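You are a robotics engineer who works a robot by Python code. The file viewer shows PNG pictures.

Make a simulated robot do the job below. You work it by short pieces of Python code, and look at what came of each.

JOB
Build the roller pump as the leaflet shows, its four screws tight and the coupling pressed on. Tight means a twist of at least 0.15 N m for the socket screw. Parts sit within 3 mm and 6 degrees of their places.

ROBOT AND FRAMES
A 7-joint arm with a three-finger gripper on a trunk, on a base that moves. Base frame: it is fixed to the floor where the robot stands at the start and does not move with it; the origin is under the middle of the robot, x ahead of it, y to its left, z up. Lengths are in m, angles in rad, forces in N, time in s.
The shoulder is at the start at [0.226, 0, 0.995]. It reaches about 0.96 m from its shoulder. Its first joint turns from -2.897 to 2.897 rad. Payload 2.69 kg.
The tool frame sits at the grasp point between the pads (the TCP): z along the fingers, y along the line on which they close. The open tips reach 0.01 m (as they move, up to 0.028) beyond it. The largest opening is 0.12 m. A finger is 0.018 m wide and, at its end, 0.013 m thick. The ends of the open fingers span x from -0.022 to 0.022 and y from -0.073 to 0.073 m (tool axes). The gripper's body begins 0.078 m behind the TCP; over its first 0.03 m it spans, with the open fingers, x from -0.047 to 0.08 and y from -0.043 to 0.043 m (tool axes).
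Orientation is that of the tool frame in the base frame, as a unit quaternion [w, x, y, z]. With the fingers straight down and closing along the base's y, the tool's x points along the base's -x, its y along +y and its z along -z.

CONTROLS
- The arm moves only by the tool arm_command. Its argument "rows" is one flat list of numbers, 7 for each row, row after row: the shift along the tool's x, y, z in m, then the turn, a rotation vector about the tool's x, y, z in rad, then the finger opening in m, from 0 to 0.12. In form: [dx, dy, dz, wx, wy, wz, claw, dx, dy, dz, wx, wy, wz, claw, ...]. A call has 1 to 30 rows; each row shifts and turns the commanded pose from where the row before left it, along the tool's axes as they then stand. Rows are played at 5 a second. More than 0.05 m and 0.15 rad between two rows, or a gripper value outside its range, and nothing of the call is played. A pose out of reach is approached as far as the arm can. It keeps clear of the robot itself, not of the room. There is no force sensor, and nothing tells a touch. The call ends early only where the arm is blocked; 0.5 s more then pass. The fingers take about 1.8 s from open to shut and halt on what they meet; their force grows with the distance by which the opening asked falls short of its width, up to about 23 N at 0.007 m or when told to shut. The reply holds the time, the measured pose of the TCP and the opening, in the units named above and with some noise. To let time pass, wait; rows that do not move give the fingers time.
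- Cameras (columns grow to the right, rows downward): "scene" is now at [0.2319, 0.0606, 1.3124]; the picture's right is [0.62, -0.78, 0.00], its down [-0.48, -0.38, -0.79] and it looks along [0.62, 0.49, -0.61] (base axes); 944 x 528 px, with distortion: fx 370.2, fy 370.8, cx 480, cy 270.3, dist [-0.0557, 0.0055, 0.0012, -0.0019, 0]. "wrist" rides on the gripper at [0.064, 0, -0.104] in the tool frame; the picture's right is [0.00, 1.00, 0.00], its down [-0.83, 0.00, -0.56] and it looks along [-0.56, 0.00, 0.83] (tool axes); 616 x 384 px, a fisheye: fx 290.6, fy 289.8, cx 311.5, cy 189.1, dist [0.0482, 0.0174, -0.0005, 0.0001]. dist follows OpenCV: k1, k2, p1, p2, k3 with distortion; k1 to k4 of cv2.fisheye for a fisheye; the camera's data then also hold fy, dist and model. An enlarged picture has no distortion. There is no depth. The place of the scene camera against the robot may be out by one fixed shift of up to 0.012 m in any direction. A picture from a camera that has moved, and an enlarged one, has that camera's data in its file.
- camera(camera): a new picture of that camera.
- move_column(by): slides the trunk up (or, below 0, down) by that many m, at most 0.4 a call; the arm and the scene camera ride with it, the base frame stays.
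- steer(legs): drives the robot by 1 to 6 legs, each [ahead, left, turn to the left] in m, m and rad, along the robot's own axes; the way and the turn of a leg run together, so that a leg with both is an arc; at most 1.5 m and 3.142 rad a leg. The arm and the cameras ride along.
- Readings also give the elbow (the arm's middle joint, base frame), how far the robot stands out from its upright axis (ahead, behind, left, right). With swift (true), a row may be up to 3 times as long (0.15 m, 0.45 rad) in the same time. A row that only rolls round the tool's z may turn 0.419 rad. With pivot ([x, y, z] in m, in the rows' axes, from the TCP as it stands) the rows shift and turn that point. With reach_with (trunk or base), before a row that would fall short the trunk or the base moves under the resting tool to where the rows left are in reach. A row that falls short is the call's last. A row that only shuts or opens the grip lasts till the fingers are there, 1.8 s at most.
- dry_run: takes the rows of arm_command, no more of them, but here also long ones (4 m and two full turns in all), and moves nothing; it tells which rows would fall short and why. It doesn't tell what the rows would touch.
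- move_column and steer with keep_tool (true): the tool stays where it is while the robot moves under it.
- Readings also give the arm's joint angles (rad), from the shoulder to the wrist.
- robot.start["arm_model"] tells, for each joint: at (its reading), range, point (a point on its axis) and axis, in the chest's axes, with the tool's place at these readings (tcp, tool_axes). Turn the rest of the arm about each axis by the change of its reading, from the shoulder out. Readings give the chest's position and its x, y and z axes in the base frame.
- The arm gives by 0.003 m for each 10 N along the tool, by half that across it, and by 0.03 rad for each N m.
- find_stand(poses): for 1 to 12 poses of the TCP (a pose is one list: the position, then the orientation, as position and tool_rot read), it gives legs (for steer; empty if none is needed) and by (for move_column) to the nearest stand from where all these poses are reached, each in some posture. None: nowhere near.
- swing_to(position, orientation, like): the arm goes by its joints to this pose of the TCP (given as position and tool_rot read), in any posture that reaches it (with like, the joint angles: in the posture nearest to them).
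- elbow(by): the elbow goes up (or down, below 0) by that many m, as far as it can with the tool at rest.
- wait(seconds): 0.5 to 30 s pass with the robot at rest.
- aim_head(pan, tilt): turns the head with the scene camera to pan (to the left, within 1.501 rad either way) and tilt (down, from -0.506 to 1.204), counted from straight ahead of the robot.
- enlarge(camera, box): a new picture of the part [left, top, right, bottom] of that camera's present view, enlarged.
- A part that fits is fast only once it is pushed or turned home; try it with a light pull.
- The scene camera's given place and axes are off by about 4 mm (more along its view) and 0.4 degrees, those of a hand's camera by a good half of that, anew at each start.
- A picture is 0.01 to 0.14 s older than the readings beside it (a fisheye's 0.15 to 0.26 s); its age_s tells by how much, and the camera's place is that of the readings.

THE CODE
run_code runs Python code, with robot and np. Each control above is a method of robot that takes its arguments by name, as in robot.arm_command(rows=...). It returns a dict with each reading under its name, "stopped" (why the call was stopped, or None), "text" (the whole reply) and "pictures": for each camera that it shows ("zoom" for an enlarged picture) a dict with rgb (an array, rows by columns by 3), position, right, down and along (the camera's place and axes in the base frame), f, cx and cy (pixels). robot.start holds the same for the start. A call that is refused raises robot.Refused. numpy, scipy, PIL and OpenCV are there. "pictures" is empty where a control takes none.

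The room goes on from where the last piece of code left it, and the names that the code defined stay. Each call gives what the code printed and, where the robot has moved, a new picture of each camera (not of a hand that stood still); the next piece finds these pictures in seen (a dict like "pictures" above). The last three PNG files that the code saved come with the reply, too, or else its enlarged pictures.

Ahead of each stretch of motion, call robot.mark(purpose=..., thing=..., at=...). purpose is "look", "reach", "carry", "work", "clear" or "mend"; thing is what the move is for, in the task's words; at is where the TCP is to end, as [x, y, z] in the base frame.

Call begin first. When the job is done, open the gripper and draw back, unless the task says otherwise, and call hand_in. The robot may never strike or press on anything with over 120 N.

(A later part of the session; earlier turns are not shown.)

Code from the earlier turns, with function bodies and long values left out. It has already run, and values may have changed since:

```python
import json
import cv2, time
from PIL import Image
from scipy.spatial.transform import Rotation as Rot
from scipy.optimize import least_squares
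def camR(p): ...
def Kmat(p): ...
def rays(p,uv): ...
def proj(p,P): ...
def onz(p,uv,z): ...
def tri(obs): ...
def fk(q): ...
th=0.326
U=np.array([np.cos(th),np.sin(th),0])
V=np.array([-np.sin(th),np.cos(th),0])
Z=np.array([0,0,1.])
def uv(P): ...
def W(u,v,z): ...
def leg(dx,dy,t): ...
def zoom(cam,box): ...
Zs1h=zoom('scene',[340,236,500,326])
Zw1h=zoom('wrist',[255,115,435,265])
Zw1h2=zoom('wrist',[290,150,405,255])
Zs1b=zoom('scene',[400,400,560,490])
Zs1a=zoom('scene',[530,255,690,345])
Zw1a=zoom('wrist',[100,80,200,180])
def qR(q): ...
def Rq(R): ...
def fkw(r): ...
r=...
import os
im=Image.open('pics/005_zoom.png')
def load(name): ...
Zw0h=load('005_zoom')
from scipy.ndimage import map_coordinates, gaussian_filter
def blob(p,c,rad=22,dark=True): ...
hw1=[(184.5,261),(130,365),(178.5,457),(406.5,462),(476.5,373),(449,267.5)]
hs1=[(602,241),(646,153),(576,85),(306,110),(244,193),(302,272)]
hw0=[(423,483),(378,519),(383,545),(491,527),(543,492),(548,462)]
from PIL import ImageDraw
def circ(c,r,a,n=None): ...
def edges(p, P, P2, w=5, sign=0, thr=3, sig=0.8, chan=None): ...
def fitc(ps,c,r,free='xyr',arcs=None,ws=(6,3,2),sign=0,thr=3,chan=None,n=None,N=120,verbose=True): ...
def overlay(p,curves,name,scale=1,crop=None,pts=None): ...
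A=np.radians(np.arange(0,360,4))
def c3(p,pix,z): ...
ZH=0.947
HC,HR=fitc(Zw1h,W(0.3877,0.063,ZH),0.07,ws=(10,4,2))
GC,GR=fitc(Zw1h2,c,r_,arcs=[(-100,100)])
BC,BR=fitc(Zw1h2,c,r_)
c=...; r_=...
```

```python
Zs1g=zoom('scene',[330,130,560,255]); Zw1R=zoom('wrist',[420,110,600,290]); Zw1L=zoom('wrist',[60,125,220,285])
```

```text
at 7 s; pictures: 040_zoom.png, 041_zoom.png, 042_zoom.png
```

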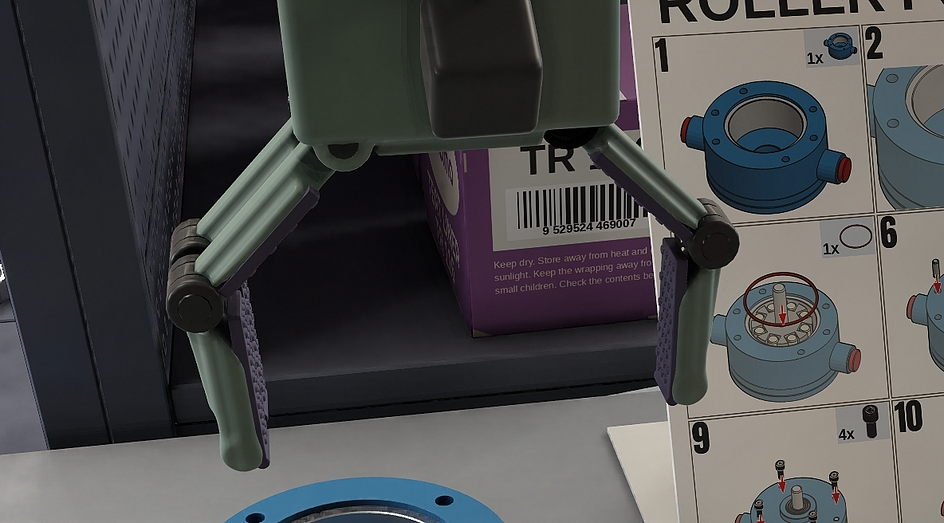

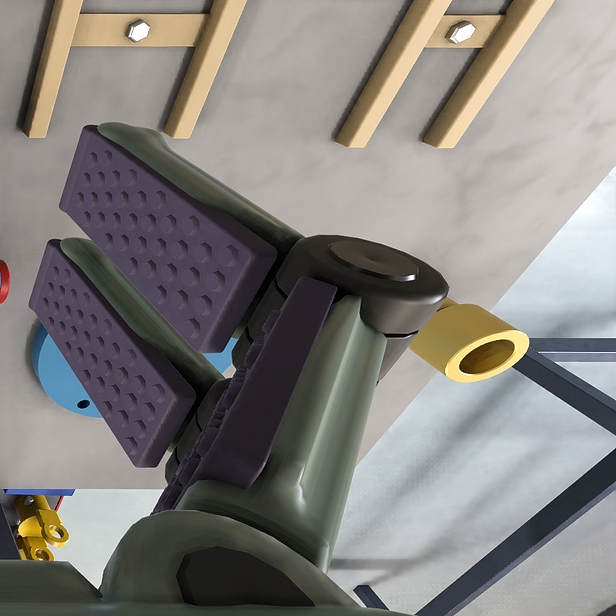

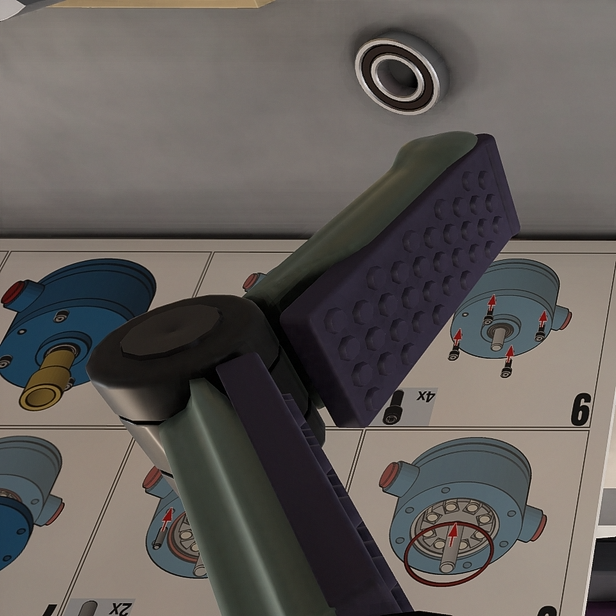

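```python
r1=r
Tp,TR=fkw(r1)
def nomcam(p):
    q=dict(p); q['position']=np.array([0.064,0,-0.104]); q['right']=np.array([0,1,0.]); q['along']=np.array([-0.5565,0,0.8308]); q['down']=np.array([-0.8308,0,-0.5565]); return q
def onpl(p,pix,n,d):
    D=rays(p,pix); n=np.array(n,float); t=(d-p['position']@n)/(D@n); return p['position']+D*t[:,None]
print('L',onpl(nomcam(Zw1L),[(492,135),(520,232),(310,320),(362,427)],[0,1,0],-0.06))
print('R',onpl(nomcam(Zw1R),[(84,126),(59,208),(255,255),(205,354),(50,240),(28,306),(180,395),(137,467)],[0,1,0],0.06))
print('knuckle L',onpl(nomcam(Zw1L),[(170,333),(88,372),(262,305)],[1,0,0],0.009))
print('knuckle R',onpl(nomcam(Zw1R),[(373,260),(448,292),(298,243)],[1,0,0],0.022))
def intool(p,Tp,TR):
    q=dict(p); q['position']=TR.T@(p['position']-Tp)
    for k in('right','down','along'): q[k]=TR.T@p[k]
    return q
g=intool(Zs1g,Tp,TR)
print('scene near pair',onpl(g,[(195,305),(166,305),(225,305),(265,468),(245,470),(220,455),(250,290),(343,151)],[1,0,0],0.022))
print('scene single',onpl(g,[(716,243),(740,243),(665,404),(690,404),(708,388),(675,240)],[1,0,0],0.009))
# bearing A
c,r_=c3(Zw1a,[(282,315),(345,270),(420,345),(370,392)],0.889); print(uv(c),r_)
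```

```text
L [[ 0.0113 -0.06    0.0086]
 [-0.0073 -0.06    0.0083]
 [ 0.0119 -0.06   -0.0398]
 [-0.0042 -0.06   -0.0403]]
R [[ 0.0247  0.06    0.0055]
 [ 0.0071  0.06    0.0055]
 [ 0.0253  0.06   -0.0421]
 [ 0.0095  0.06   -0.0426]
 [-0.0005  0.06    0.0052]
 [-0.0188  0.06    0.006 ]
 [ 0.0011  0.06   -0.0422]
 [-0.0161  0.06   -0.0415]]
knuckle L [[ 0.009  -0.0777 -0.0385]
 [ 0.009  -0.0816 -0.0448]
 [ 0.009  -0.0708 -0.0334]]
knuckle R [[ 0.022   0.0799 -0.0381]
 [ 0.022   0.0829 -0.0453]
 [ 0.022   0.0733 -0.0337]]
scene near pair [[ 0.022   0.0773 -0.0455]
 [ 0.022   0.0846 -0.0462]
 [ 0.022   0.0697 -0.0448]
 [ 0.022   0.0661  0.0058]
 [ 0.022   0.0716  0.0058]
 [ 0.022   0.0777  0.0001]
 [ 0.022   0.0627 -0.0484]
 [ 0.022   0.0347 -0.0838]]
scene single [[ 0.009  -0.0674 -0.0453]
 [ 0.009  -0.0745 -0.0447]
 [ 0.009  -0.0535  0.0053]
 [ 0.009  -0.0613  0.0061]
 [ 0.009  -0.0668  0.0012]
 [ 0.009  -0.0554 -0.0472]]
[ 0.3104 -0.1777  0.889 ] 0.017163483837438792
at 7 s; pictures: none, as the robot has not moved
```

```python
# table height from O-ring in two wrist views
Zw1o=zoom('wrist',[215,0,325,80])
c,r_=c3(Zw0h,[(274,345),(310,364),(415,280),(385,257)],0.88); print(uv(c),r_)
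def redpts(p):
    im=p['rgb'].astype(float); m=(im[...,0]>1.6*im[...,1])&(im[...,0]>80); return m
m0=redpts(Zw0h); m0[:240]=0; m0[380:]=0; m1=redpts(Zw1o)
P0=np.argwhere(m0)[:,::-1]; P1=np.argwhere(m1)[:,::-1][::5]
def f(x): return np.r_[np.linalg.norm(onz(Zw0h,P0,x[2])[:,:2]-x[:2],axis=1)-x[3],np.linalg.norm(onz(Zw1o,P1,x[2])[:,:2]-x[:2],axis=1)-x[3]]
s=least_squares(f,np.r_[c,0.045]); OC=s.x[:3]; print('oring',uv(OC),s.x[3],np.std(s.fun))
for z in (0.876,0.88,0.884):
    P=onz(Zw1h,[(290,106)],z); print(z,np.linalg.norm(P[0,:2]-HC[:2]))
cB,rB=c3(Zw0h,[(447,148),(462,160),(523,104),(508,95)],0.889); cB,rB=fitc(Zw0h,cB,rB,ws=(3,2),sign=-1)
cA,rA=fitc(Zw1a,W(0.3104,-0.1777,0.889),0.0172,ws=(3,2),sign=-1)
overlay(Zw1a,[circ(cA,rA,A)],'a.png',3,(260,230,460,410))
Image.fromarray(Zs1b['rgb']).save('b.png')
```

```text
[ 0.2024 -0.0182  0.88  ] 0.04694882994036194
oring [ 0.201  -0.0214  0.8831] 0.04476055665894111 0.0009499662400353318
0.876 0.06677814202847958
0.88 0.06839917979624721
0.884 0.07002250372994773
uvz [0.0773 0.017  0.889 ] r 0.01710 n 111 med 0.07 inl 1.00
uvz [ 0.3106 -0.1781  0.889 ] r 0.01692 n 104 med 0.08 inl 1.00
at 7 s; pictures: a.png, b.png
```

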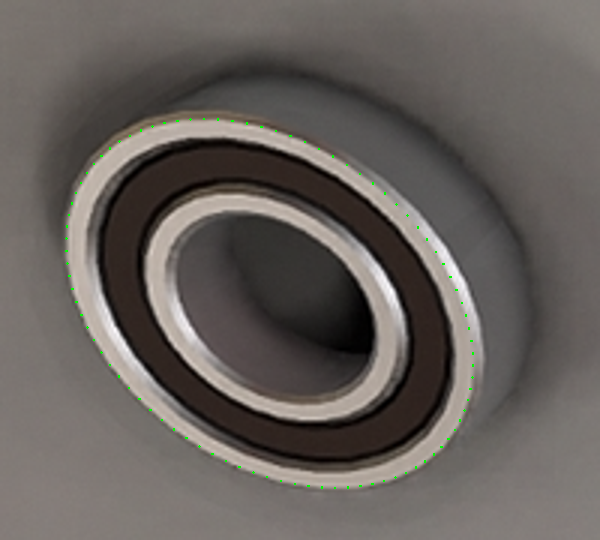

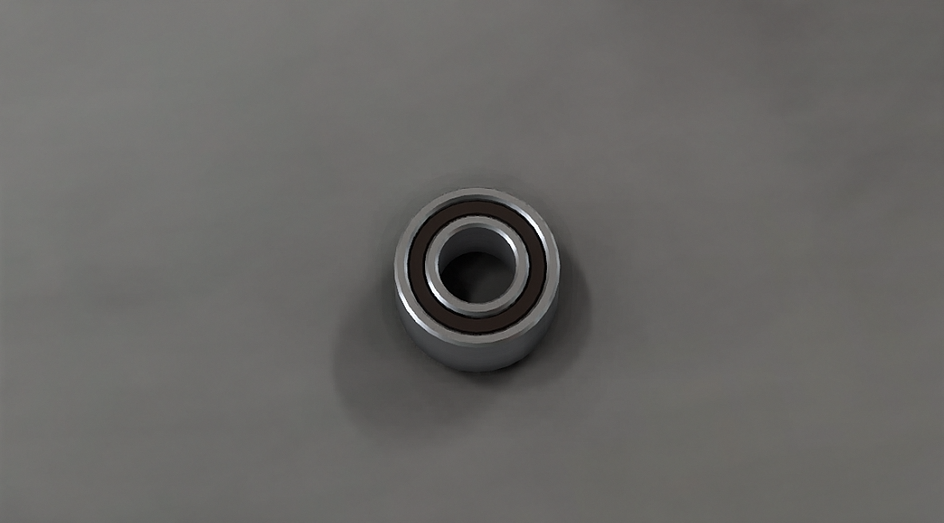

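```python
ZT=0.881
print('block corner',uv(onz(Zw1a,[(212,177)],ZT)),'leaflet foot',uv(onz(Zw1a,[(100,590),(400,592)],ZT)))
cA,rA=fitc(Zw1a,onz(Zw1a,proj(Zw1a,cA),0.892)[0],0.0168,ws=(3,2),sign=-1)
RD=np.c_[-U,V,-Z]
def RY(deg): return Rot.from_rotvec(Z*np.radians(deg)).as_matrix()@RD
class S: pass
st=S(); st.p=(Tp+np.array(r1['position']))/2; st.R=RY(np.degrees(0.3238-th)); st.g=0.12; st.yaw=np.degrees(0.3238-th); st.r=r1
LOG=[]
def path_pts(wps,blend):
    # polyline with rounded corners, densely sampled
    wps=[np.array(w,float) for w in wps]; out=[wps[0]]
    for i in range(1,len(wps)-1):
        a,b,c=wps[i-1:i+2]; la=np.linalg.norm(b-a); lc=np.linalg.norm(c-b)
        bl=blend[i-1] if hasattr(blend,'__len__') else blend
        da=min(bl,la*(0.5 if i>1 else 0.8)); dc=min(bl,lc*(0.5 if i<len(wps)-2 else 0.8))
        p0=b+(a-b)/max(la,1e-9)*da; p2=b+(c-b)/max(lc,1e-9)*dc
        for t in np.linspace(0,1,15): out.append((1-t)**2*p0+2*t*(1-t)*b+t*t*p2)
    out.append(wps[-1]); return np.array(out)
def plan(wps,yaw=None,g=None,v=0.22,acc=0.5,blend=0.04,tilt=None,win=(0,1),gwin=(0,1),nmin=1,vend=None):
    P=path_pts([st.p]+list(wps),blend); s=np.r_[0,np.cumsum(np.linalg.norm(np.diff(P,axis=0),axis=1))]; L=s[-1]
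    yaw=st.yaw if yaw is None else yaw; g=st.g if g is None else g
    T=L/v+v/acc if L>v*v/acc else 2*np.sqrt(L/acc)
    tl0=getattr(st,'tilt',np.zeros(3)); tl=tl0 if tilt is None else np.array(tilt,float)
    ang=np.hypot(np.radians(yaw-st.yaw),np.linalg.norm(tl-tl0))
    n=max(nmin,int(np.ceil(T/0.2)),int(np.ceil(ang/0.148/(win[1]-win[0]))))
    t=np.arange(1,n+1)/n
    fa=min(0.5,(v/acc)/max(T,1e-9)) if L>v*v/acc else 0.5
    def prof(t,fa): return np.where(t<fa,t*t/(2*fa*(1-fa)),np.where(t>1-fa,1-(1-t)**2/(2*fa*(1-fa)),(t-fa/2)/(1-fa)))
    f=prof(t,fa)
    X=np.c_[[np.interp(f*L,s,P[:,k]) for k in range(3)]].T if L>1e-9 else np.tile(st.p,(n,1))
    fy=np.clip((t-win[0])/(win[1]-win[0]),0,1); fg=np.clip((t-gwin[0])/(gwin[1]-gwin[0]),0,1)
    if abs(g-st.g)<0.004*n*(gwin[1]-gwin[0]): fg=(t>gwin[0])*1.0
    out=[]
    for i in range(n):
        y=st.yaw+(yaw-st.yaw)*fy[i]; tt=tl0+(tl-tl0)*fy[i]
        out.append((X[i],y,tt,st.g+(g-st.g)*fg[i]))
    return out
def RT(y,tt): return Rot.from_rotvec(tt).as_matrix()@RY(y)
def torows(pl):
    p,R=st.p.copy(),st.R.copy(); rows=[]
    for X,y,tt,g in pl:
        Rn=RT(y,tt); rows.append(list(R.T@(X-p))+list(Rot.from_matrix(R.T@Rn).as_rotvec())+[min(0.12,max(0,g))]); p,R=X,Rn
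    return [[float(x) for x in r] for r in rows]
def report(r):
    p,R=fkw(r); e=Rot.from_matrix(R@st.R.T).as_rotvec()
    print('t',r['t'],'cmd',uv(st.p),'yaw %.1f'%st.yaw,'| fk-cmd mm',np.round(1e3*np.array([(p-st.p)@U,(p-st.p)@V,(p-st.p)[2]]),1),'read-cmd',np.round(1e3*(uv(r['position'])-uv(st.p)),1),'rot mrad',np.round(1e3*np.array([e@U,e@V,e[2]]),1),'grip',r['grip_width'])
    print('   q',r['joint angles'],'elbow',uv(r['elbow']),'chest',r['chest position'],'STOP '+str(r['stopped']) if r['stopped'] else '')
def play(pl,dry=False,**kw):
    if dry:
        return print(robot.dry_run(rows=sum(torows(pl),[]))['text'])
    for i in range(0,len(pl),30):
        ch=pl[i:i+30]; r=robot.arm_command(rows=sum(torows(ch),[]),**kw)
        st.p,st.yaw,st.tilt,st.g=ch[-1][0].copy(),ch[-1][1],np.array(ch[-1][2]),ch[-1][3]; st.R=RT(st.yaw,st.tilt); st.r=r
        LOG.append((st.p.copy(),st.R.copy(),{k:v for k,v in r.items() if k!='pictures'}))
        if r['stopped']: print(r['text']); break
    report(r); return r
st.tilt=np.zeros(3)
hov=cA+[0,0,0.028+0.045]
pl=plan([hov+[0,0,0.05],hov],yaw=0,g=0.055,blend=0.08)
print(len(pl)); play(pl,dry=True)
```

```text
block corner [[ 0.2727 -0.2042  0.881 ]] leaflet foot [[ 0.3966 -0.2884  0.881 ]
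 [ 0.3971 -0.1963  0.881 ]]
uvz [ 0.3094 -0.1762  0.892 ] r 0.01676 n 105 med 0.08 inl 1.00
9
every row is in reach
at 7 s; pictures: scene, wrist
```

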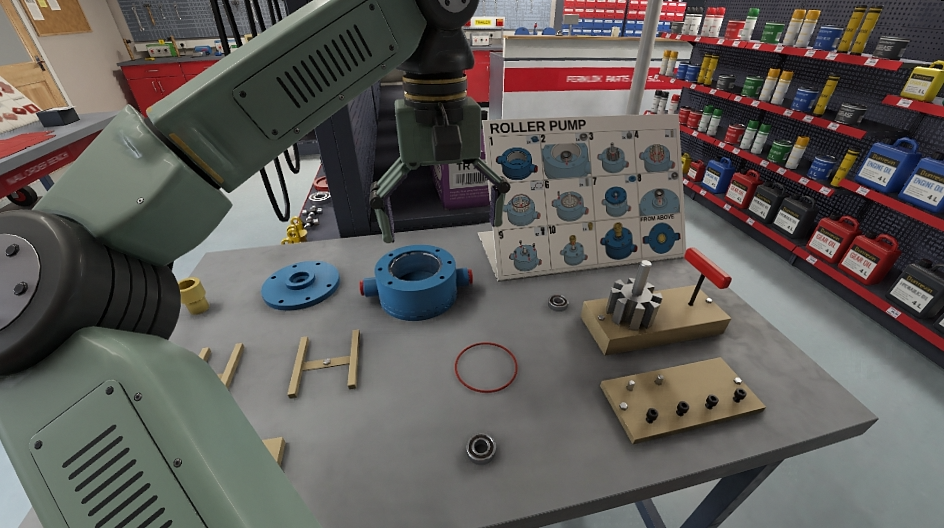

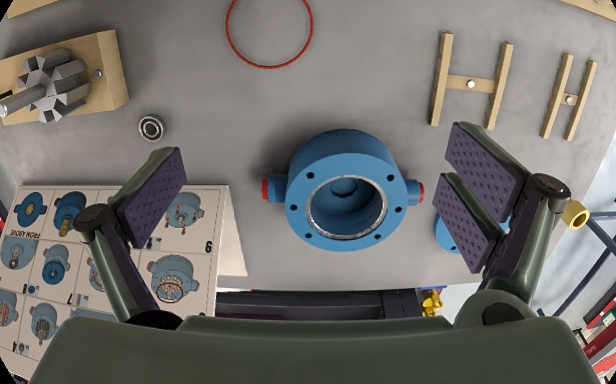

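```python
robot.mark(purpose='reach',thing='bearing',at=(cA+[0,0,0.023]).tolist())
r=play(pl)
r2=r
Zw2=zoom('wrist',[210,90,420,300]); Zs2=zoom('scene',[480,220,640,320])
```

```text
t 9.0 cmd [ 0.3094 -0.1762  0.965 ] yaw 0.0 | fk-cmd mm [-0.  -0.3  0.2] read-cmd [ 0.5  1.5 -0.3] rot mrad [ 2.4  0.6 -2.7] grip 0.055
   q [-0.284, 1.909, 1.408, 1.454, 1.248, 1.765, 1.913] elbow [0.1592 0.1436 1.1174] chest [0.2488, 0.3039, 0.9962]
at 9 s; pictures: scene, wrist, 047_zoom.png, 048_zoom.png
```

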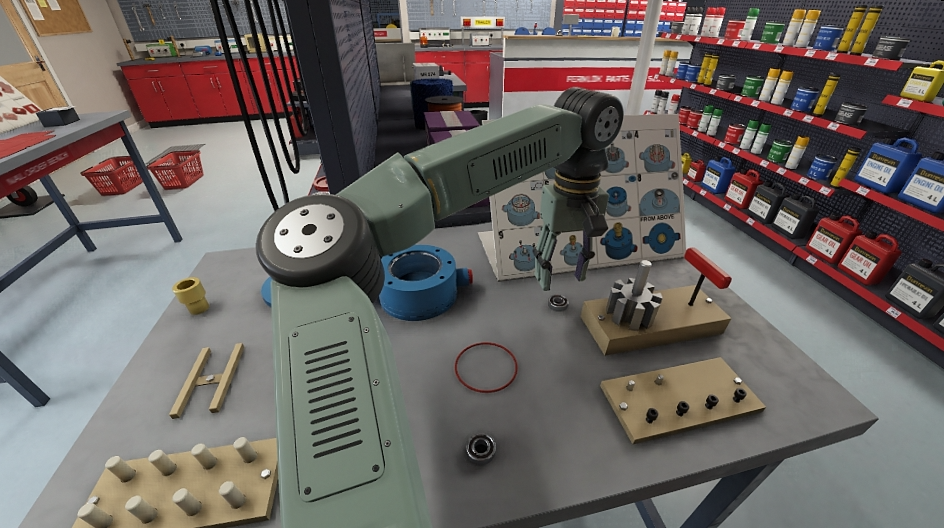

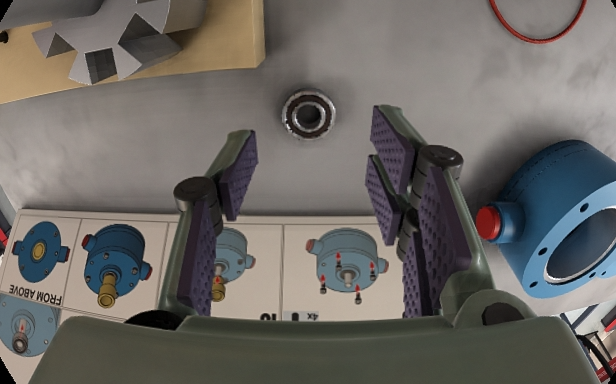

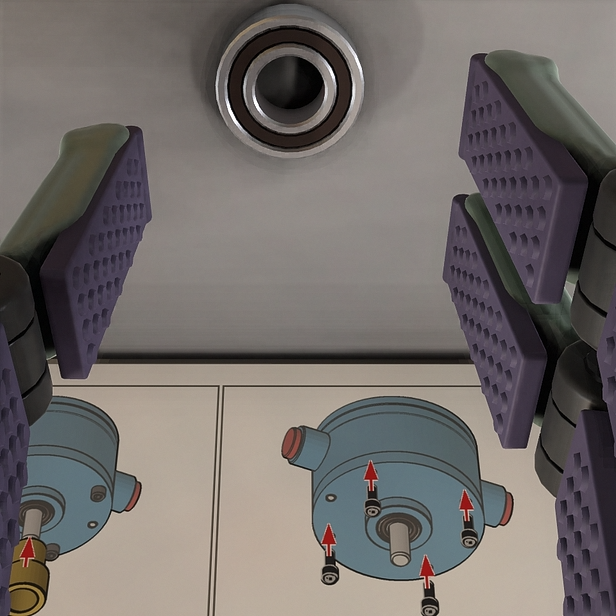

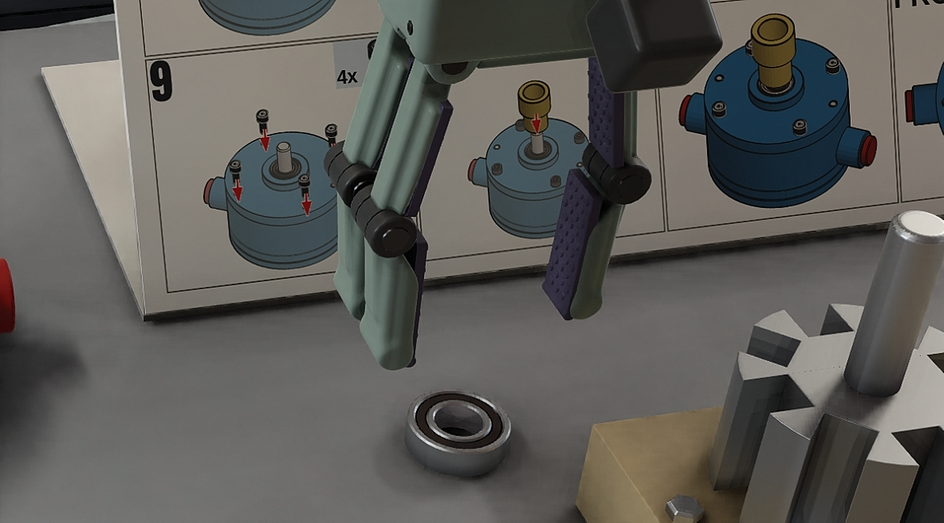

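```python
Zw2L=zoom('wrist',[185,122,290,227]); Zw2R=zoom('wrist',[330,98,440,208]); Zw2R2=zoom('wrist',[330,145,440,255])
```

```text
at 9 s; pictures: 050_zoom.png, 051_zoom.png, 052_zoom.png
```

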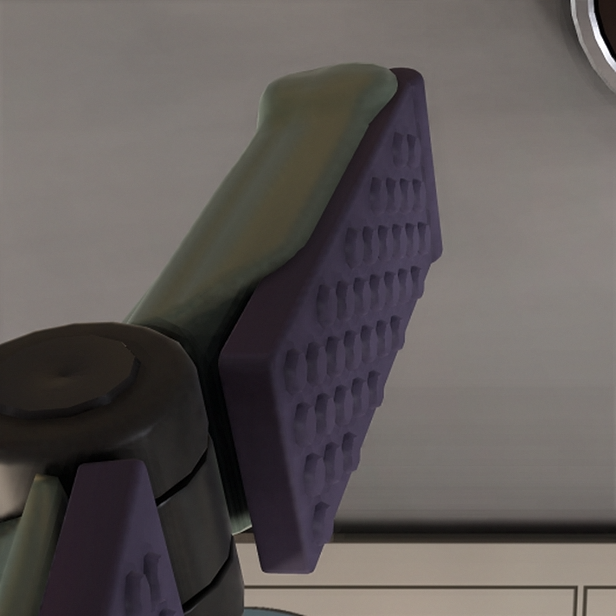

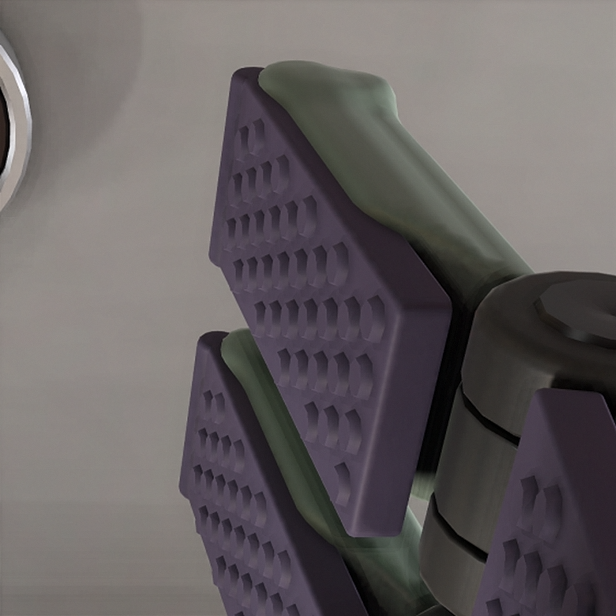

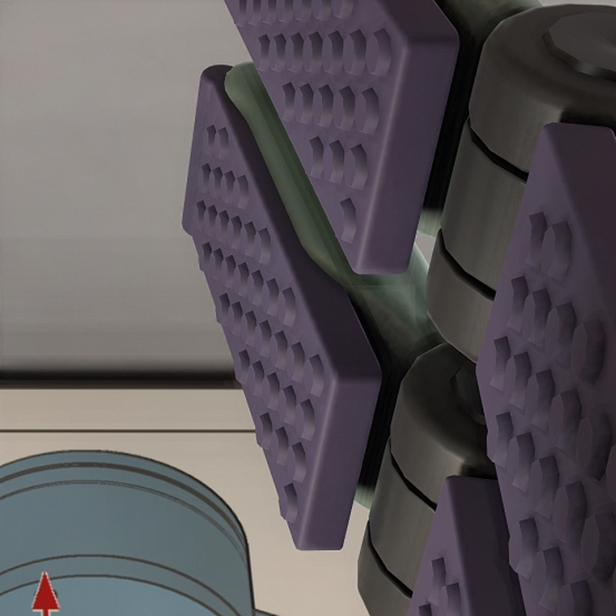

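```python
CR0=np.c_[[0,1,0.],[-0.8308,0,-0.5565],[-0.5565,0,0.8308]]; CR0=Rot.from_matrix(CR0).as_matrix(); CP0=np.array([0.064,0,-0.104])
def toolcam(p,c):
    q=dict(p); R=Rot.from_rotvec(c[3:6]).as_matrix()@CR0
    q['position']=CP0+c[:3]; q['right'],q['down'],q['along']=R.T; return q
PADOBS=[(Zw2L,0.055,'L',[(421,67),(443,257),(270,358),(314,574)]),(Zw2R,0.055,'N',[(233,66),(208,263),(396,308),(347,538)]),(Zw2R2,0.055,'F',[(202,63),(181,229),(337,381),(296,551)]),
 (Zw1L,0.12,'L',[(494,134),(521,233),(306,318),(363,428)]),(Zw1R,0.12,'N',[(83,124),(58,209),(255,255),(205,355)]),(Zw1R,0.12,'F',[(49,239),(27,307),(180,395),(137,468)])]
def padres(x):
    c=x[:6]; w,L,b,xc,z55,z120,g120=x[6:]; out=[]
    for p,g,k,px in PADOBS:
        zt=z55 if g<0.1 else z120; gg=g if g<0.1 else g120; y=(gg/2+b)*(-1 if k=='L' else 1); x0={'L':0,'N':xc,'F':-xc}[k]
        P=[[x0+w/2,y,zt],[x0-w/2,y,zt],[x0+w/2,y,zt-L],[x0-w/2,y,zt-L]]
        out.append((proj(toolcam(p,c),P)-np.array(px)).ravel()/1.5)
    return np.r_[np.concatenate(out),c[:3]/0.003,c[3:]/0.004,(z55-0.0275)/0.0005,(xc-0.013)/0.0003,(g120-0.12)/0.0003]
s=least_squares(padres,np.r_[np.zeros(6),0.018,0.048,0.0005,0.013,0.0275,0.01,0.12],x_scale=1e-3)
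print(s.x*1e3); print(np.round(s.fun,1)); J=s.jac; print(np.sqrt(np.diag(np.linalg.inv(J.T@J)))*1e3)
CAL=s.x[:6].copy()
def wcam(p,r=None,c=None):
    r=r or st.r; Tp,TR=fkw(r); q=toolcam(p,CAL if c is None else c)
    q['position']=Tp+TR@q['position']
    for k in('right','down','along'): q[k]=TR@q[k]
    return q
a1=wcam(Zw1a,r1); a2=wcam(Zw2,r2)
c1,_=fitc(a1,cA,0.0168,ws=(10,5,2),sign=-1); c2,_=fitc(a2,cA,0.0168,ws=(12,5,2),sign=-1)
overlay(a2,[circ(c2,_,A)],'a.png',3,(190,0,390,180))
```

```text
[ -4.2508  -1.4707  -2.5936  -1.8785  25.7947  -7.635   17.8421  49.9705   1.7578  12.9466  27.572    9.5449 119.9958]
[-4.3  2.4 -6.4 -5.6  6.5  0.1  2.5  4.4  3.1  5.2  4.1 -3.6 -2.5 -3.6 -1.8  2.3  4.   2.4  4.9 -5.3 -3.9 -4.5 -1.4  6.  -0.9 -0.7 -2.  -4.7 -0.3 -0.7 -0.7
  3.7 -0.8  1.3  0.1 -1.9 -0.6 -3.2 -3.6  0.5 -0.3 -0.3  1.6 -2.5 -0.8  0.8  1.4  3.5 -1.4 -0.5 -0.9 -0.5  6.4 -1.9  0.1 -0.2 -0. ]
[0.3353 0.1803 0.8905 1.1739 1.6794 1.0616 0.1162 0.3155 0.1653 0.0791 0.4936 0.5218 0.288 ]
uvz [ 0.3066 -0.1761  0.892 ] r 0.01607 n 58 med 0.68 inl 0.57
uvz [ 0.3083 -0.1777  0.892 ] r 0.01632 n 83 med 0.38 inl 0.71
at 9 s; pictures: a.png
```

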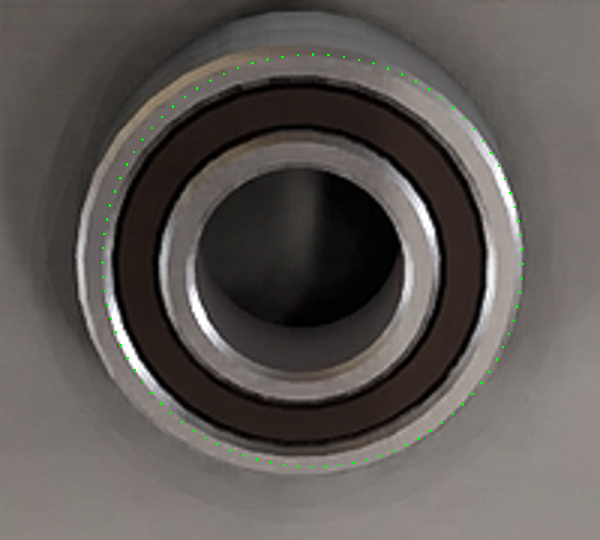

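```python
def padres(x):
    c=x[:6]; w,w2,L,b,b2,b3,b4,xc,z55,z120=x[6:]; out=[]
    for p,g,k,px in PADOBS:
        zt=z55 if g<0.1 else z120; sg=(-1 if k=='L' else 1); y=(g/2+(b if g<0.1 else b3))*sg; y2=(g/2+(b2 if g<0.1 else b4))*sg; x0={'L':0,'N':xc,'F':-xc}[k]
        P=[[x0+w/2,y,zt],[x0-w/2,y,zt],[x0+w2/2,y2,zt-L],[x0-w2/2,y2,zt-L]]
        out.append((proj(toolcam(p,c),P)-np.array(px)).ravel()/1.5)
    return np.r_[np.concatenate(out),c[:3]/0.003,c[3:]/0.004,(z55-0.0275)/0.0005,(xc-0.013)/0.0003]
s=least_squares(padres,np.r_[np.zeros(6),0.018,0.018,0.048,0,0,0,0,0.013,0.0275,0.01],x_scale=1e-3)
print(s.x*1e3); print(np.round(s.fun,1)); J=s.jac; print(np.sqrt(np.diag(np.linalg.inv(J.T@J)))*1e3)
```

```text
[-1.4468 -0.7451  0.6699  2.8872  0.1369 -4.4934 19.0521 17.5465 47.1595  0.7021  2.4426  0.9276  3.0937 13.1352 27.4814  9.8882]
[ 0.9 -0.3  0.3 -0.3  1.3  2.8 -1.4  0.1  0.3 -0.4  0.   0.2  0.6 -0.1  1.1 -0.2  0.5  1.1  0.4 -0.1 -2.2 -3.6  0.4  0.7 -0.4 -0.6  0.6 -0.9 -0.8  0.4 -0.9
  0.1  0.7  0.1 -0.4  0.7  0.6 -1.  -2.6 -0.6 -0.3  0.   0.2  0.3 -1.2  0.8  1.1  0.4 -0.5 -0.2  0.2  0.7  0.  -1.1 -0.   0.5]
[1.0117 0.1953 2.0606 1.2592 2.7903 1.1089 0.3164 0.2903 0.7722 0.4428 0.4673 0.9551 0.9904 0.205  0.4963 0.5556]
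at 9 s; pictures: none, as the robot has not moved
```

```python
CAL=s.x[:6].copy()
a1=wcam(Zw1a,r1); a2=wcam(Zw2,r2)
Zw2b=zoom('wrist',[258,62,360,164]); a3=wcam(Zw2b,r2)
c,r_=c3(a2,[(228,86),(290,27),(352,86),(290,150)],0.892); c2,r2_=fitc(a3,c,r_,ws=(8,4,2),sign=1)
c,r_=c3(a1,[(292,315),(335,277),(411,350),(368,386)],0.892); c1,r1_=fitc(a1,c,r_,ws=(3,2),sign=1)
c,r_=fitc([a1,a3],(c1+c2)/2,r1_,free='xyzr',ws=(6,4,2),sign=1)
overlay(a3,[circ(c2,r2_,A)],'a.png',1)
print(tri([(a1,proj(a1,c1)[0]),(a3,proj(a3,c2)[0])]))
```

```text
uvz [ 0.3094 -0.179   0.892 ] r 0.01467 n 103 med 0.66 inl 0.61
uvz [ 0.3104 -0.1791  0.892 ] r 0.01491 n 108 med 0.46 inl 0.73
uvz [ 0.3095 -0.1785  0.893 ] r 0.01481 n 191 med 0.40 inl 0.76
(array([0.8849, 0.2427, 0.892 ]), [0.0005, 0.0005])
at 9 s; pictures: a.png
```

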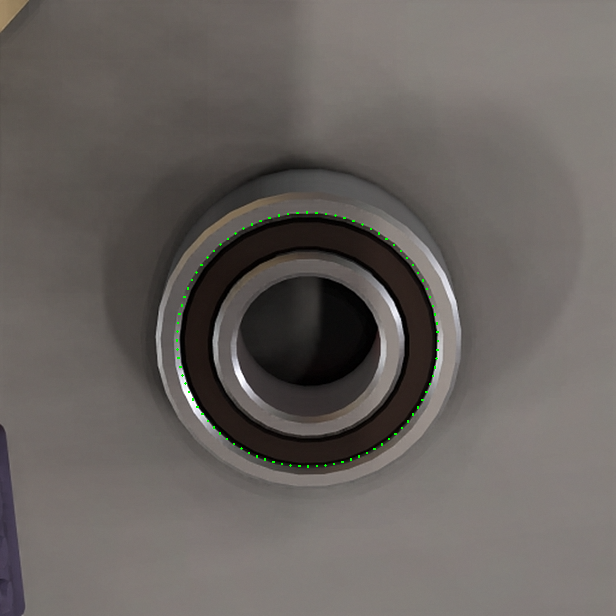

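```python
co,ro=fitc(a3,c2-[0,0,0.0005],0.0175,free='xyr',arcs=[(-110,110)],ws=(6,3,2),sign=-1)
cb,_=fitc(a3,co-[0,0,0.010],ro,free='z',arcs=[(140,220)],ws=(8,3,2),sign=0,thr=1)
overlay(a3,[circ(co,ro,A),circ(cb,ro,A)],'a.png',2,(130,150,490,510))
print(a3['position'])
```

```text
uvz [ 0.3095 -0.179   0.8915] r 0.01718 n 67 med 0.51 inl 0.64
uvz [ 0.3095 -0.179   0.8834] r 0.01718 n 25 med 0.54 inl 0.68
[0.8247 0.2241 1.0686]
at 9 s; pictures: a.png
```

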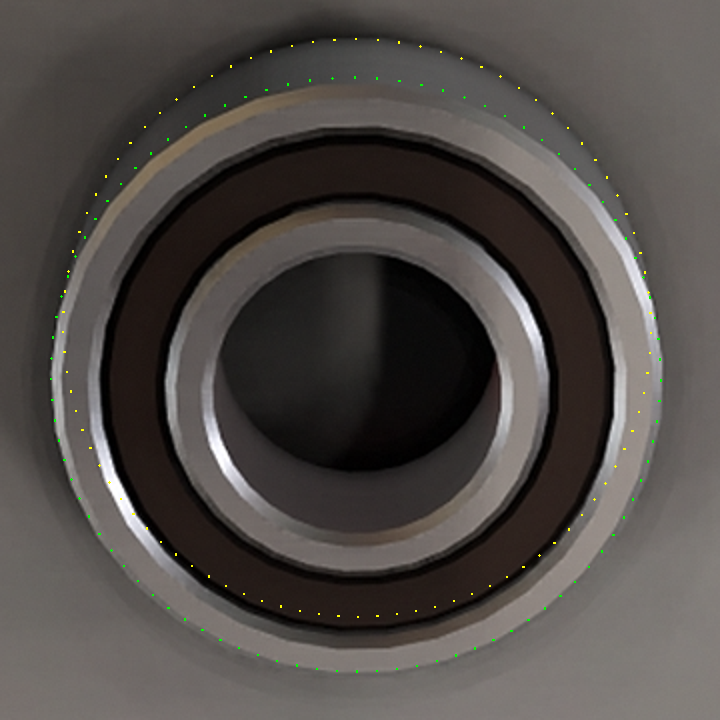

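```python
def off():
    p,R=fkw(st.r); return p-st.p
tgt=np.r_[c2[:2],0.8865+0.028]-off()
r=play(plan([tgt+[0,0,0.02],tgt],g=0.046,v=0.1)); r3=r
Zw3=zoom('wrist',[240,85,390,235]); a4=wcam(Zw3)
c4,r4_=fitc(a4,c2,r2_,ws=(8,4,2),sign=1)
c,r_=fitc([a3,a4],c2,r2_,free='xyzr',ws=(6,4,2),sign=1)
Zs3=zoom('scene',[480,250,640,340])
```

```text
t 10.2 cmd [ 0.3094 -0.1788  0.9143] yaw 0.0 | fk-cmd mm [-0.9 -0.5  0.2] read-cmd [ 0.1 -0.2 -0.1] rot mrad [ 0.2  0.1 -2.4] grip 0.0465
   q [-0.298, 1.845, 1.459, 1.525, 1.3, 1.691, 1.883] elbow [0.1649 0.1518 1.0936] chest [0.2488, 0.3038, 0.9962] 
uvz [ 0.309  -0.1793  0.892 ] r 0.01488 n 92 med 0.33 inl 0.78
uvz [ 0.31   -0.1791  0.8905] r 0.01482 n 160 med 0.51 inl 0.66
at 10 s; pictures: scene, wrist, 055_zoom.png, 056_zoom.png
```

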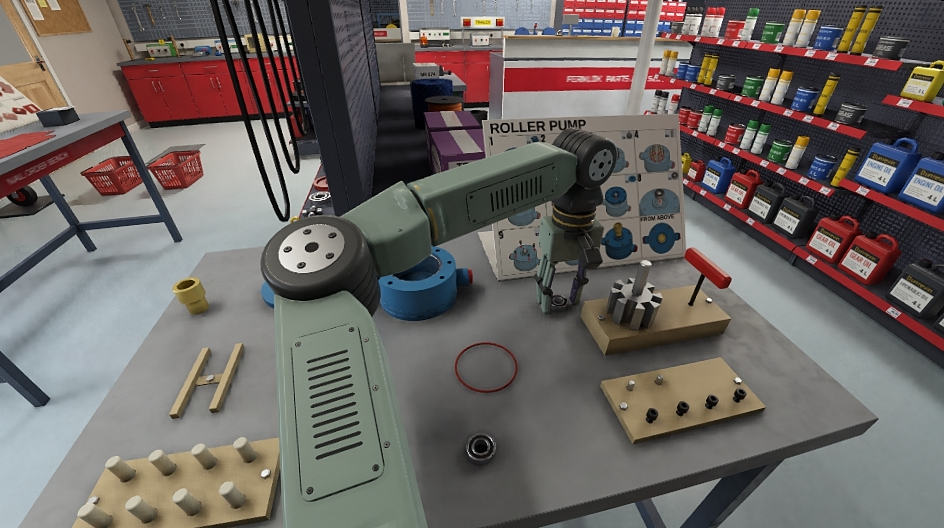

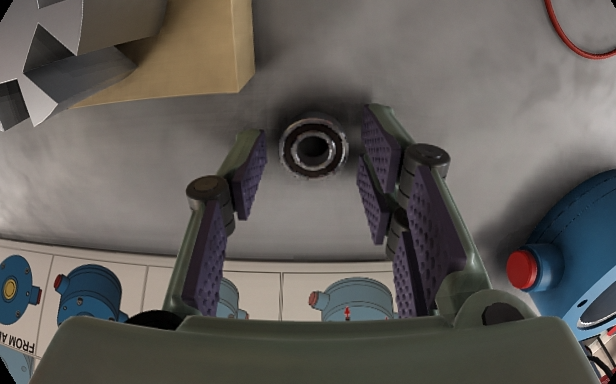

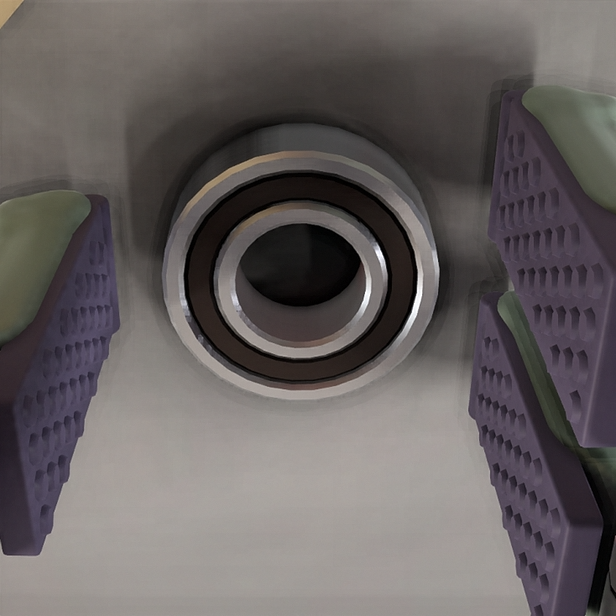

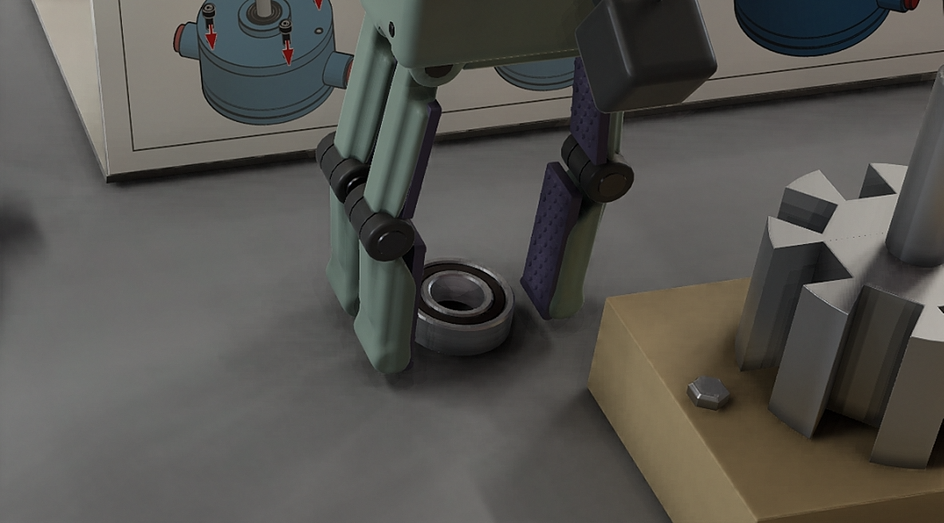

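```python
def tipz(g): # tip's reach beyond the TCP
    return np.interp(g,[0,0.01,0.02,0.03,0.04,0.055,0.08,0.1,0.12],[0.0245,0.0261,0.0272,0.0278,0.028,0.0275,0.0241,0.0188,0.0099])
def padpt(r,k,sx,top=False):
    g=r['grip_width']; Tp,TR=fkw(r); sg=-1 if k=='L' else 1; x0={'L':0,'N':0.0131,'F':-0.0131}[k]
    P=[x0+sx*0.0095,sg*(g/2+0.0007),tipz(g)] if not top else [x0+sx*0.0088,sg*(g/2+0.0025),tipz(g)-0.0472]
    return Tp+TR@P
Zs3b=zoom('scene',[530,262,610,320])
im=Image.fromarray(Zs2['rgb']).crop((320,120,680,390)).resize((1080,810),Image.BICUBIC); im.save('a.png')
im=Image.fromarray(Zs3['rgb']).crop((320,120,680,390)).resize((1080,810),Image.BICUBIC); im.save('b.png')
im=Image.fromarray(Zs1g['rgb']).crop((620,190,780,420)).resize((640,920),Image.BICUBIC); im.save('c.png')
for p,rr in((Zs2,r2),(Zs3,r3)):
    print([(proj(p,padpt(rr,*a))[0]-[320,120])*3 for a in (('L',1),('L',-1),('L',1,True),('L',-1,True),('N',1))])
print([(proj(Zs1g,padpt(r1,*a))[0]-[620,190])*4 for a in (('L',1),('L',-1),('L',1,True),('L',-1,True),('N',1))])
```

```text
[array([804.4371, 639.4879]), array([731.8562, 536.5561]), array([893.2994, 270.5551]), array([820.9397, 179.4006]), array([352.5049, 779.0488])]
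[array([751.1598, 630.8867]), array([676.0213, 512.0941]), array([840.5285, 257.1252]), array([765.914 , 150.5454]), array([350.5124, 781.0327])]
[array([272.1874, 903.486 ]), array([215.1647, 787.7427]), array([312.4785, 321.2835]), array([255.1045, 225.7619]), array([-1335.8054,  1157.5791])]
at 10 s; pictures: a.png, b.png, c.png
```

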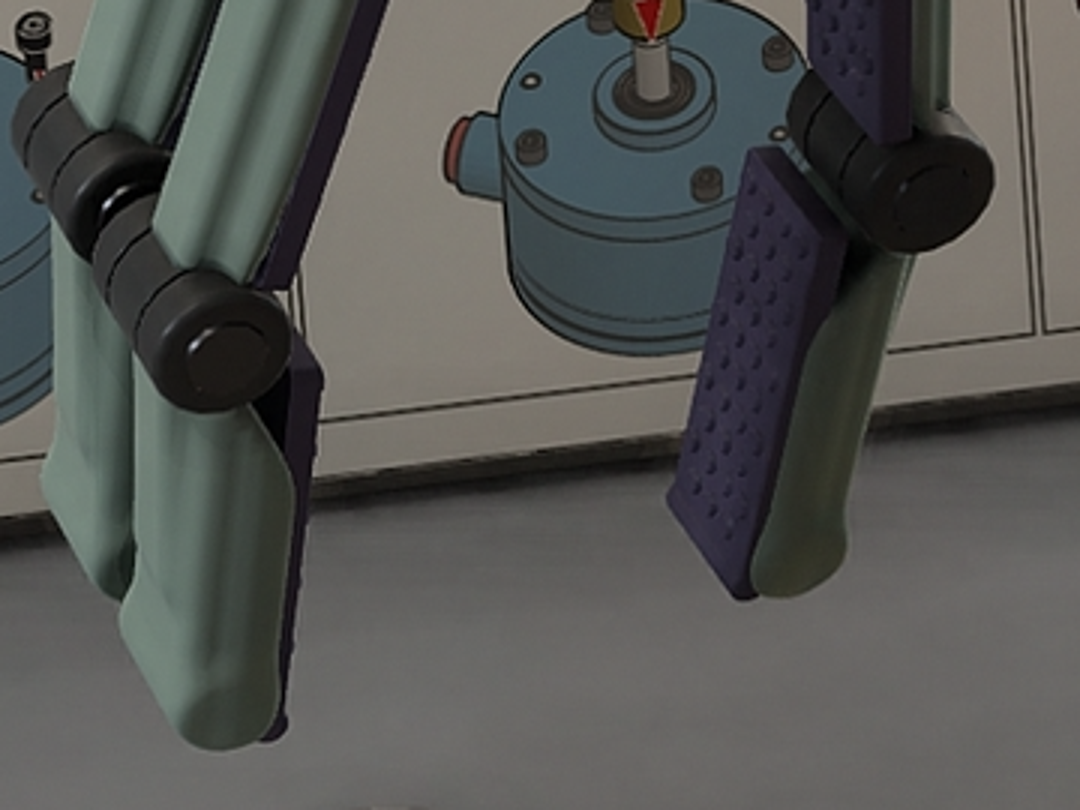

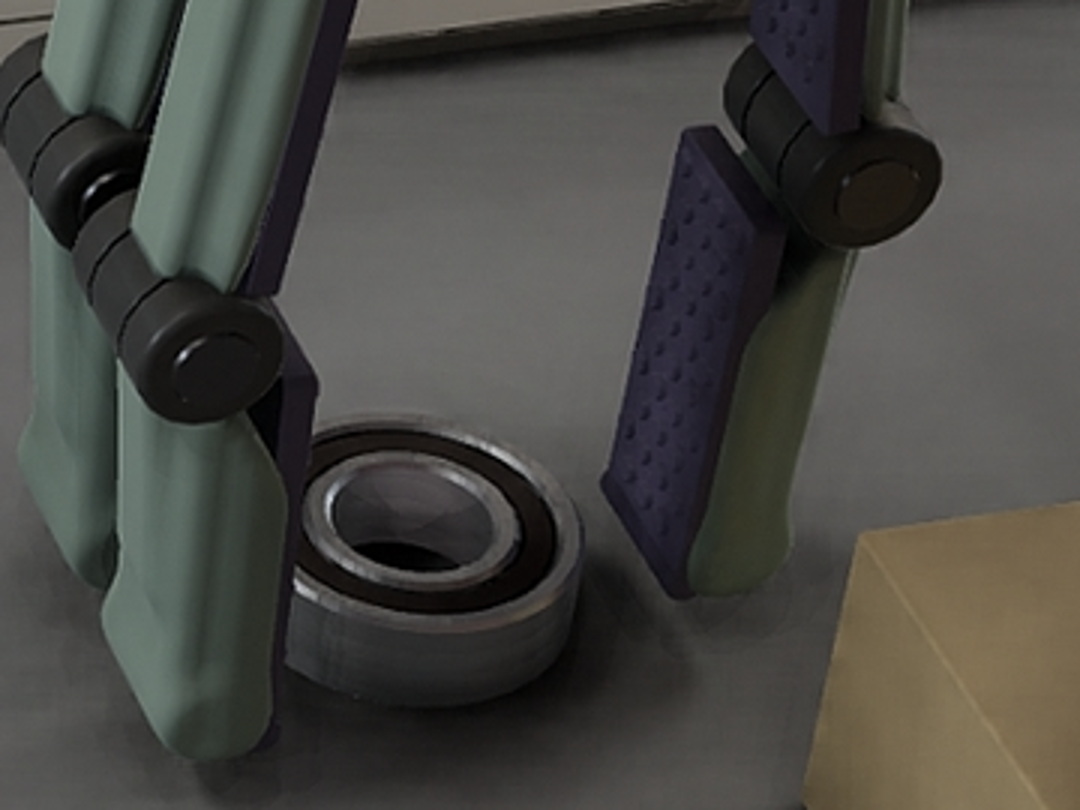

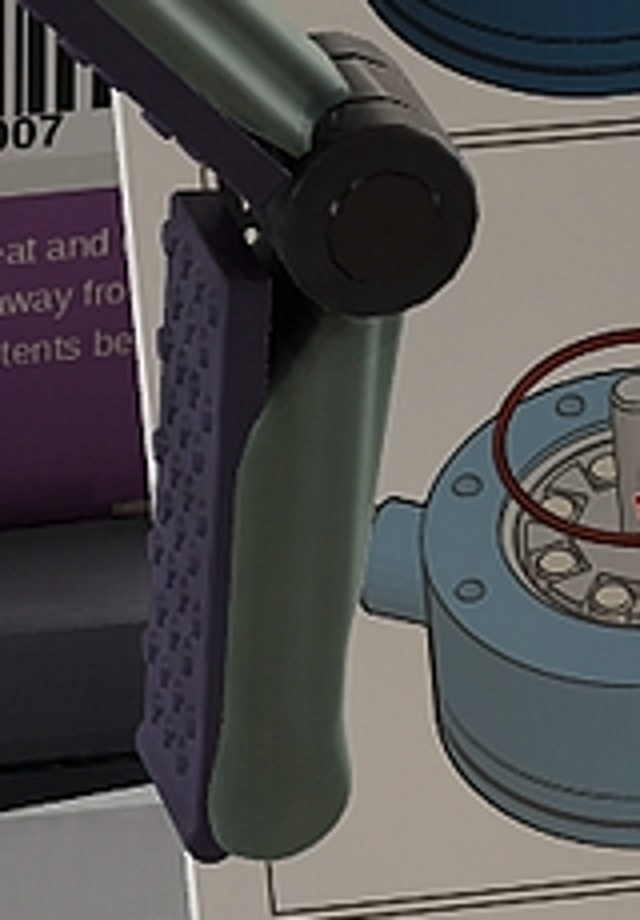

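```python
r0=robot.start
def scam(p,c):
    q=dict(p); R=Rot.from_rotvec(c[3:6]).as_matrix()
    q['position']=p['position']+c[:3]
    for k in('right','down','along'): q[k]=R@p[k]
    return q
def wcam(p,r=None,c=None,d=None):
    r=r or st.r; Tp,TR=fkw(r); q=toolcam(p,CAL if c is None else c)
    if d is not None: Tp=Tp+d[:3]; TR=Rot.from_rotvec(d[3:]).as_matrix()@TR
    q['position']=Tp+TR@q['position']
    for k in('right','down','along'): q[k]=TR@q[k]
    return q
SPAD=[(Zs2,1,[('L',1,0,736,603),('L',-1,0,665,497),('L',1,1,820,237),('L',-1,1,751,148),('N',1,0,285,742)],(320,120),3),
      (Zs3,2,[('L',1,0,673,601),('L',-1,0,599,484),('L',1,1,760,231),('L',-1,1,684,128),('N',1,0,276,750)],(320,120),3),
      (Zs1g,0,[('L',1,0,195,863),('L',-1,0,136,745),('L',1,1,228,283),('L',-1,1,176,192)],(620,190),4)]
RS=[r1,r2,r3,r0]
# landmarks: (name, picture, view index or None for scene, pixel, sigma)
LM=[]
for i,(a,b,c) in enumerate(zip(hw1,hs1,hw0)):
    LM+= [('h%d'%i,Zw1h,0,blob(Zw1h,a)[0],0.5),('h%d'%i,Zs1h,None,blob(Zs1h,b)[0],0.7),('h%d'%i,Zw0h,3,blob(Zw0h,c,8)[0],0.5)]
def ellc(p,pix,z,sign=1,ws=(4,2)):
    c,r_=c3(p,pix,z); c,r_=fitc(p,c,r_,ws=ws,sign=sign); return proj(p,c)[0],r_
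bs=scam(Zs1a,np.zeros(6))
px,_=ellc(Zs1a,[(117,258),(160,234),(215,264),(172,293)],0.892)
LM+=[('bA',Zs1a,None,px,0.7),('bA',Zw1a,0,proj(a1,c1)[0],0.7),('bA',Zw2b,1,proj(a3,c2)[0],0.7),('bA',Zw3,2,proj(a4,c4)[0],0.7)]
px,_=ellc(Zs1b,[(408,267),(476,199),(547,267),(477,334)],0.892)
LM+=[('bB',Zs1b,None,px,0.7),('bB',Zw0h,3,proj(Zw0h,cB)[0],0.5)]
names=sorted(set(l[0] for l in LM))
def cam_of(p,vi,x): return scam(p,x[6:12]) if vi is None else wcam(p,RS[vi],x[:6],x[22+6*vi:28+6*vi])
X0=[tri([(cam_of(p,vi,np.r_[CAL,np.zeros(60)]),px) for n,p,vi,px,sg in LM if n==k])[0] for k in names]
nv=len(RS)
def ba(x):
    out=[padres(np.r_[x[:6],x[12:22]]),x[6:9]/0.008,x[9:12]/0.007]
    w,w2,L,b,b2,b3,b4,xc,z55,z120=x[12:22]
    for i in range(nv): out.append(x[22+6*i:28+6*i]/np.r_[[0.0005]*3,[0.001]*3]/(3 if i==3 else 1))
    for p,vi,obs,o,sc in SPAD:
        rr=RS[vi]; g=rr['grip_width']; Tp,TR=fkw(rr); d=x[22+6*vi:28+6*vi]; Tp=Tp+d[:3]; TR=Rot.from_rotvec(d[3:]).as_matrix()@TR
        for k,sx,top,px,py in obs:
            sg=-1 if k=='L' else 1; x0={'L':0,'N':xc,'F':-xc}[k]; zt=z120 if g>0.1 else z55+tipz(g)-tipz(0.055)
            P=[x0+sx*w/2,sg*(g/2+(b3 if g>0.1 else b)),zt] if not top else [x0+sx*w2/2,sg*(g/2+(b4 if g>0.1 else b2)),zt-L]
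            out.append((proj(scam(p,x[6:12]),Tp+TR@P)[0]-((np.array([px,py])+0.5)/sc-0.5+o))/1.2)
    Lm=x[22+6*nv:].reshape(-1,3)
    for n,p,vi,px,sg in LM: out.append((proj(cam_of(p,vi,x),Lm[names.index(n)])[0]-px)/sg)
    return np.concatenate(out)
s2=least_squares(ba,np.r_[CAL,np.zeros(6),s.x[6:],np.zeros(6*nv),np.ravel(X0)],x_scale=1e-3,loss='soft_l1',f_scale=1.5)
x=s2.x; sd=np.sqrt(np.diag(np.linalg.inv(s2.jac.T@s2.jac)))
print('wrist',x[:6]*1e3,sd[:6]*1e3); print('scene',x[6:12]*1e3,sd[6:12]*1e3); print('pad',x[12:22]*1e3); print(x[22:22+6*nv].reshape(-1,6)*1e3)
for n,P,e in zip(names,x[22+6*nv:].reshape(-1,3),sd[22+6*nv:].reshape(-1,3)): print(n,uv(P),e*1e3)
print(np.round(s2.fun[56+6+24:],1))
```

```text
uvz [ 0.3168 -0.1729  0.892 ] r 0.01470 n 120 med 0.11 inl 0.95
uvz [0.0823 0.0156 0.892 ] r 0.01477 n 120 med 0.25 inl 0.93
wrist [-1.8385 -0.7429  1.2259  2.4605  0.8834 -4.1369] [0.4089 0.1974 0.7558 1.2408 2.1394 1.1267]
scene [-0.8912 -4.1887 -2.3845 -3.376   0.6806 -4.2632] [1.5085 1.2709 1.5414 1.8449 2.5958 2.0977]
pad [18.982  17.5212 46.8729  0.582   2.3018  0.6365  2.6795 13.0177 27.4585  9.849 ]
[[-0.3728 -0.2699 -0.0006 -0.1829  0.3445 -0.2775]
 [-0.0245 -0.1041  0.532  -0.2627  0.1083  0.0313]
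 [ 0.499   0.3049 -0.6037  0.2588 -0.1498 -0.0769]
 [-0.4943  0.869   0.4218  1.2934 -0.305   1.5558]]
bA [ 0.3098 -0.1791  0.8913] [0.4956 0.3725 0.9965]
bB [0.0769 0.0102 0.8937] [0.8149 0.6697 1.2739]
h0 [0.3445 0.0198 0.9475] [0.6945 0.5452 1.0508]
h1 [0.3862 0.0012 0.9473] [0.8094 0.5537 1.0848]
h2 [0.4286 0.0174 0.9473] [0.967  0.6571 1.171 ]
h3 [0.4307 0.1016 0.9475] [0.9934 0.9367 1.2689]
h4 [0.3892 0.1202 0.9475] [0.8501 0.9212 1.2307]
h5 [0.3466 0.1039 0.9477] [0.7276 0.7897 1.1603]
[ 0.1  0.5 -0.1  1.6  0.6  0.1  0.  -0.2  0.2  0.2 -0.7 -0.8 -0.6 -1.  -0.9 -1.1 -0.1 -1.8 -1.1 -1.  -0.8  0.3 -0.   0.9  0.7 -0.1  0.  -0.7 -0.2  0.  -0.2
  0.   0.1 -0.1  0.2  0.2  0.3  0.2  0.1  0.   0.1  0.3  0.3  0.3  0.2 -0.2  0.1 -0.   0.1  0.  -0.1  0.2 -0.1 -0.1 -0.1 -0.1 -0.  -0.1 -0.2 -0.2 -0.3 -0.3
 -0.1  0.1  3.3  3.3  0.  -0.6 -0.1 -0.3  0.6  2.1  0.   0.   0.   0. ]
at 10 s; pictures: none, as the robot has not moved
```

```python
CAL=x[:6].copy(); SCAL=x[6:12].copy()
Lm=dict(zip(names,x[22+6*nv:].reshape(-1,3)))
HC=np.mean([Lm['h%d'%i] for i in (0,2,3,5)],axis=0); print(uv(HC))
p1=st.p+0.0008*U-0.001*Z
r=play([(p1,0,np.zeros(3),0.046),(p1,0,np.zeros(3),0.024),(p1,0,np.zeros(3),0.024),(p1,0,np.zeros(3),0.024)])
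Zw4=zoom('wrist',[240,85,390,235]); r4=r
hov=np.r_[HC[:2],0.962+0.033]
pl=plan([np.r_[st.p[:2],1.01],np.r_[HC[:2],1.02],hov],yaw=-25,blend=0.05)
play(pl,dry=True)
```

```text
[0.3876 0.0607 0.9475]
t 11.5 cmd [ 0.3102 -0.1788  0.9133] yaw 0.0 | fk-cmd mm [-0.7 -0.2  0.2] read-cmd [ 1.6 -0.4  0. ] rot mrad [ 1.1  0.6 -1.8] grip 0.0349
   q [-0.297, 1.843, 1.461, 1.522, 1.302, 1.691, 1.885] elbow [0.1696 0.1496 1.0975] chest [0.2487, 0.3038, 0.9963] 
every row is in reach
at 12 s; pictures: scene, wrist, 060_zoom.png
```

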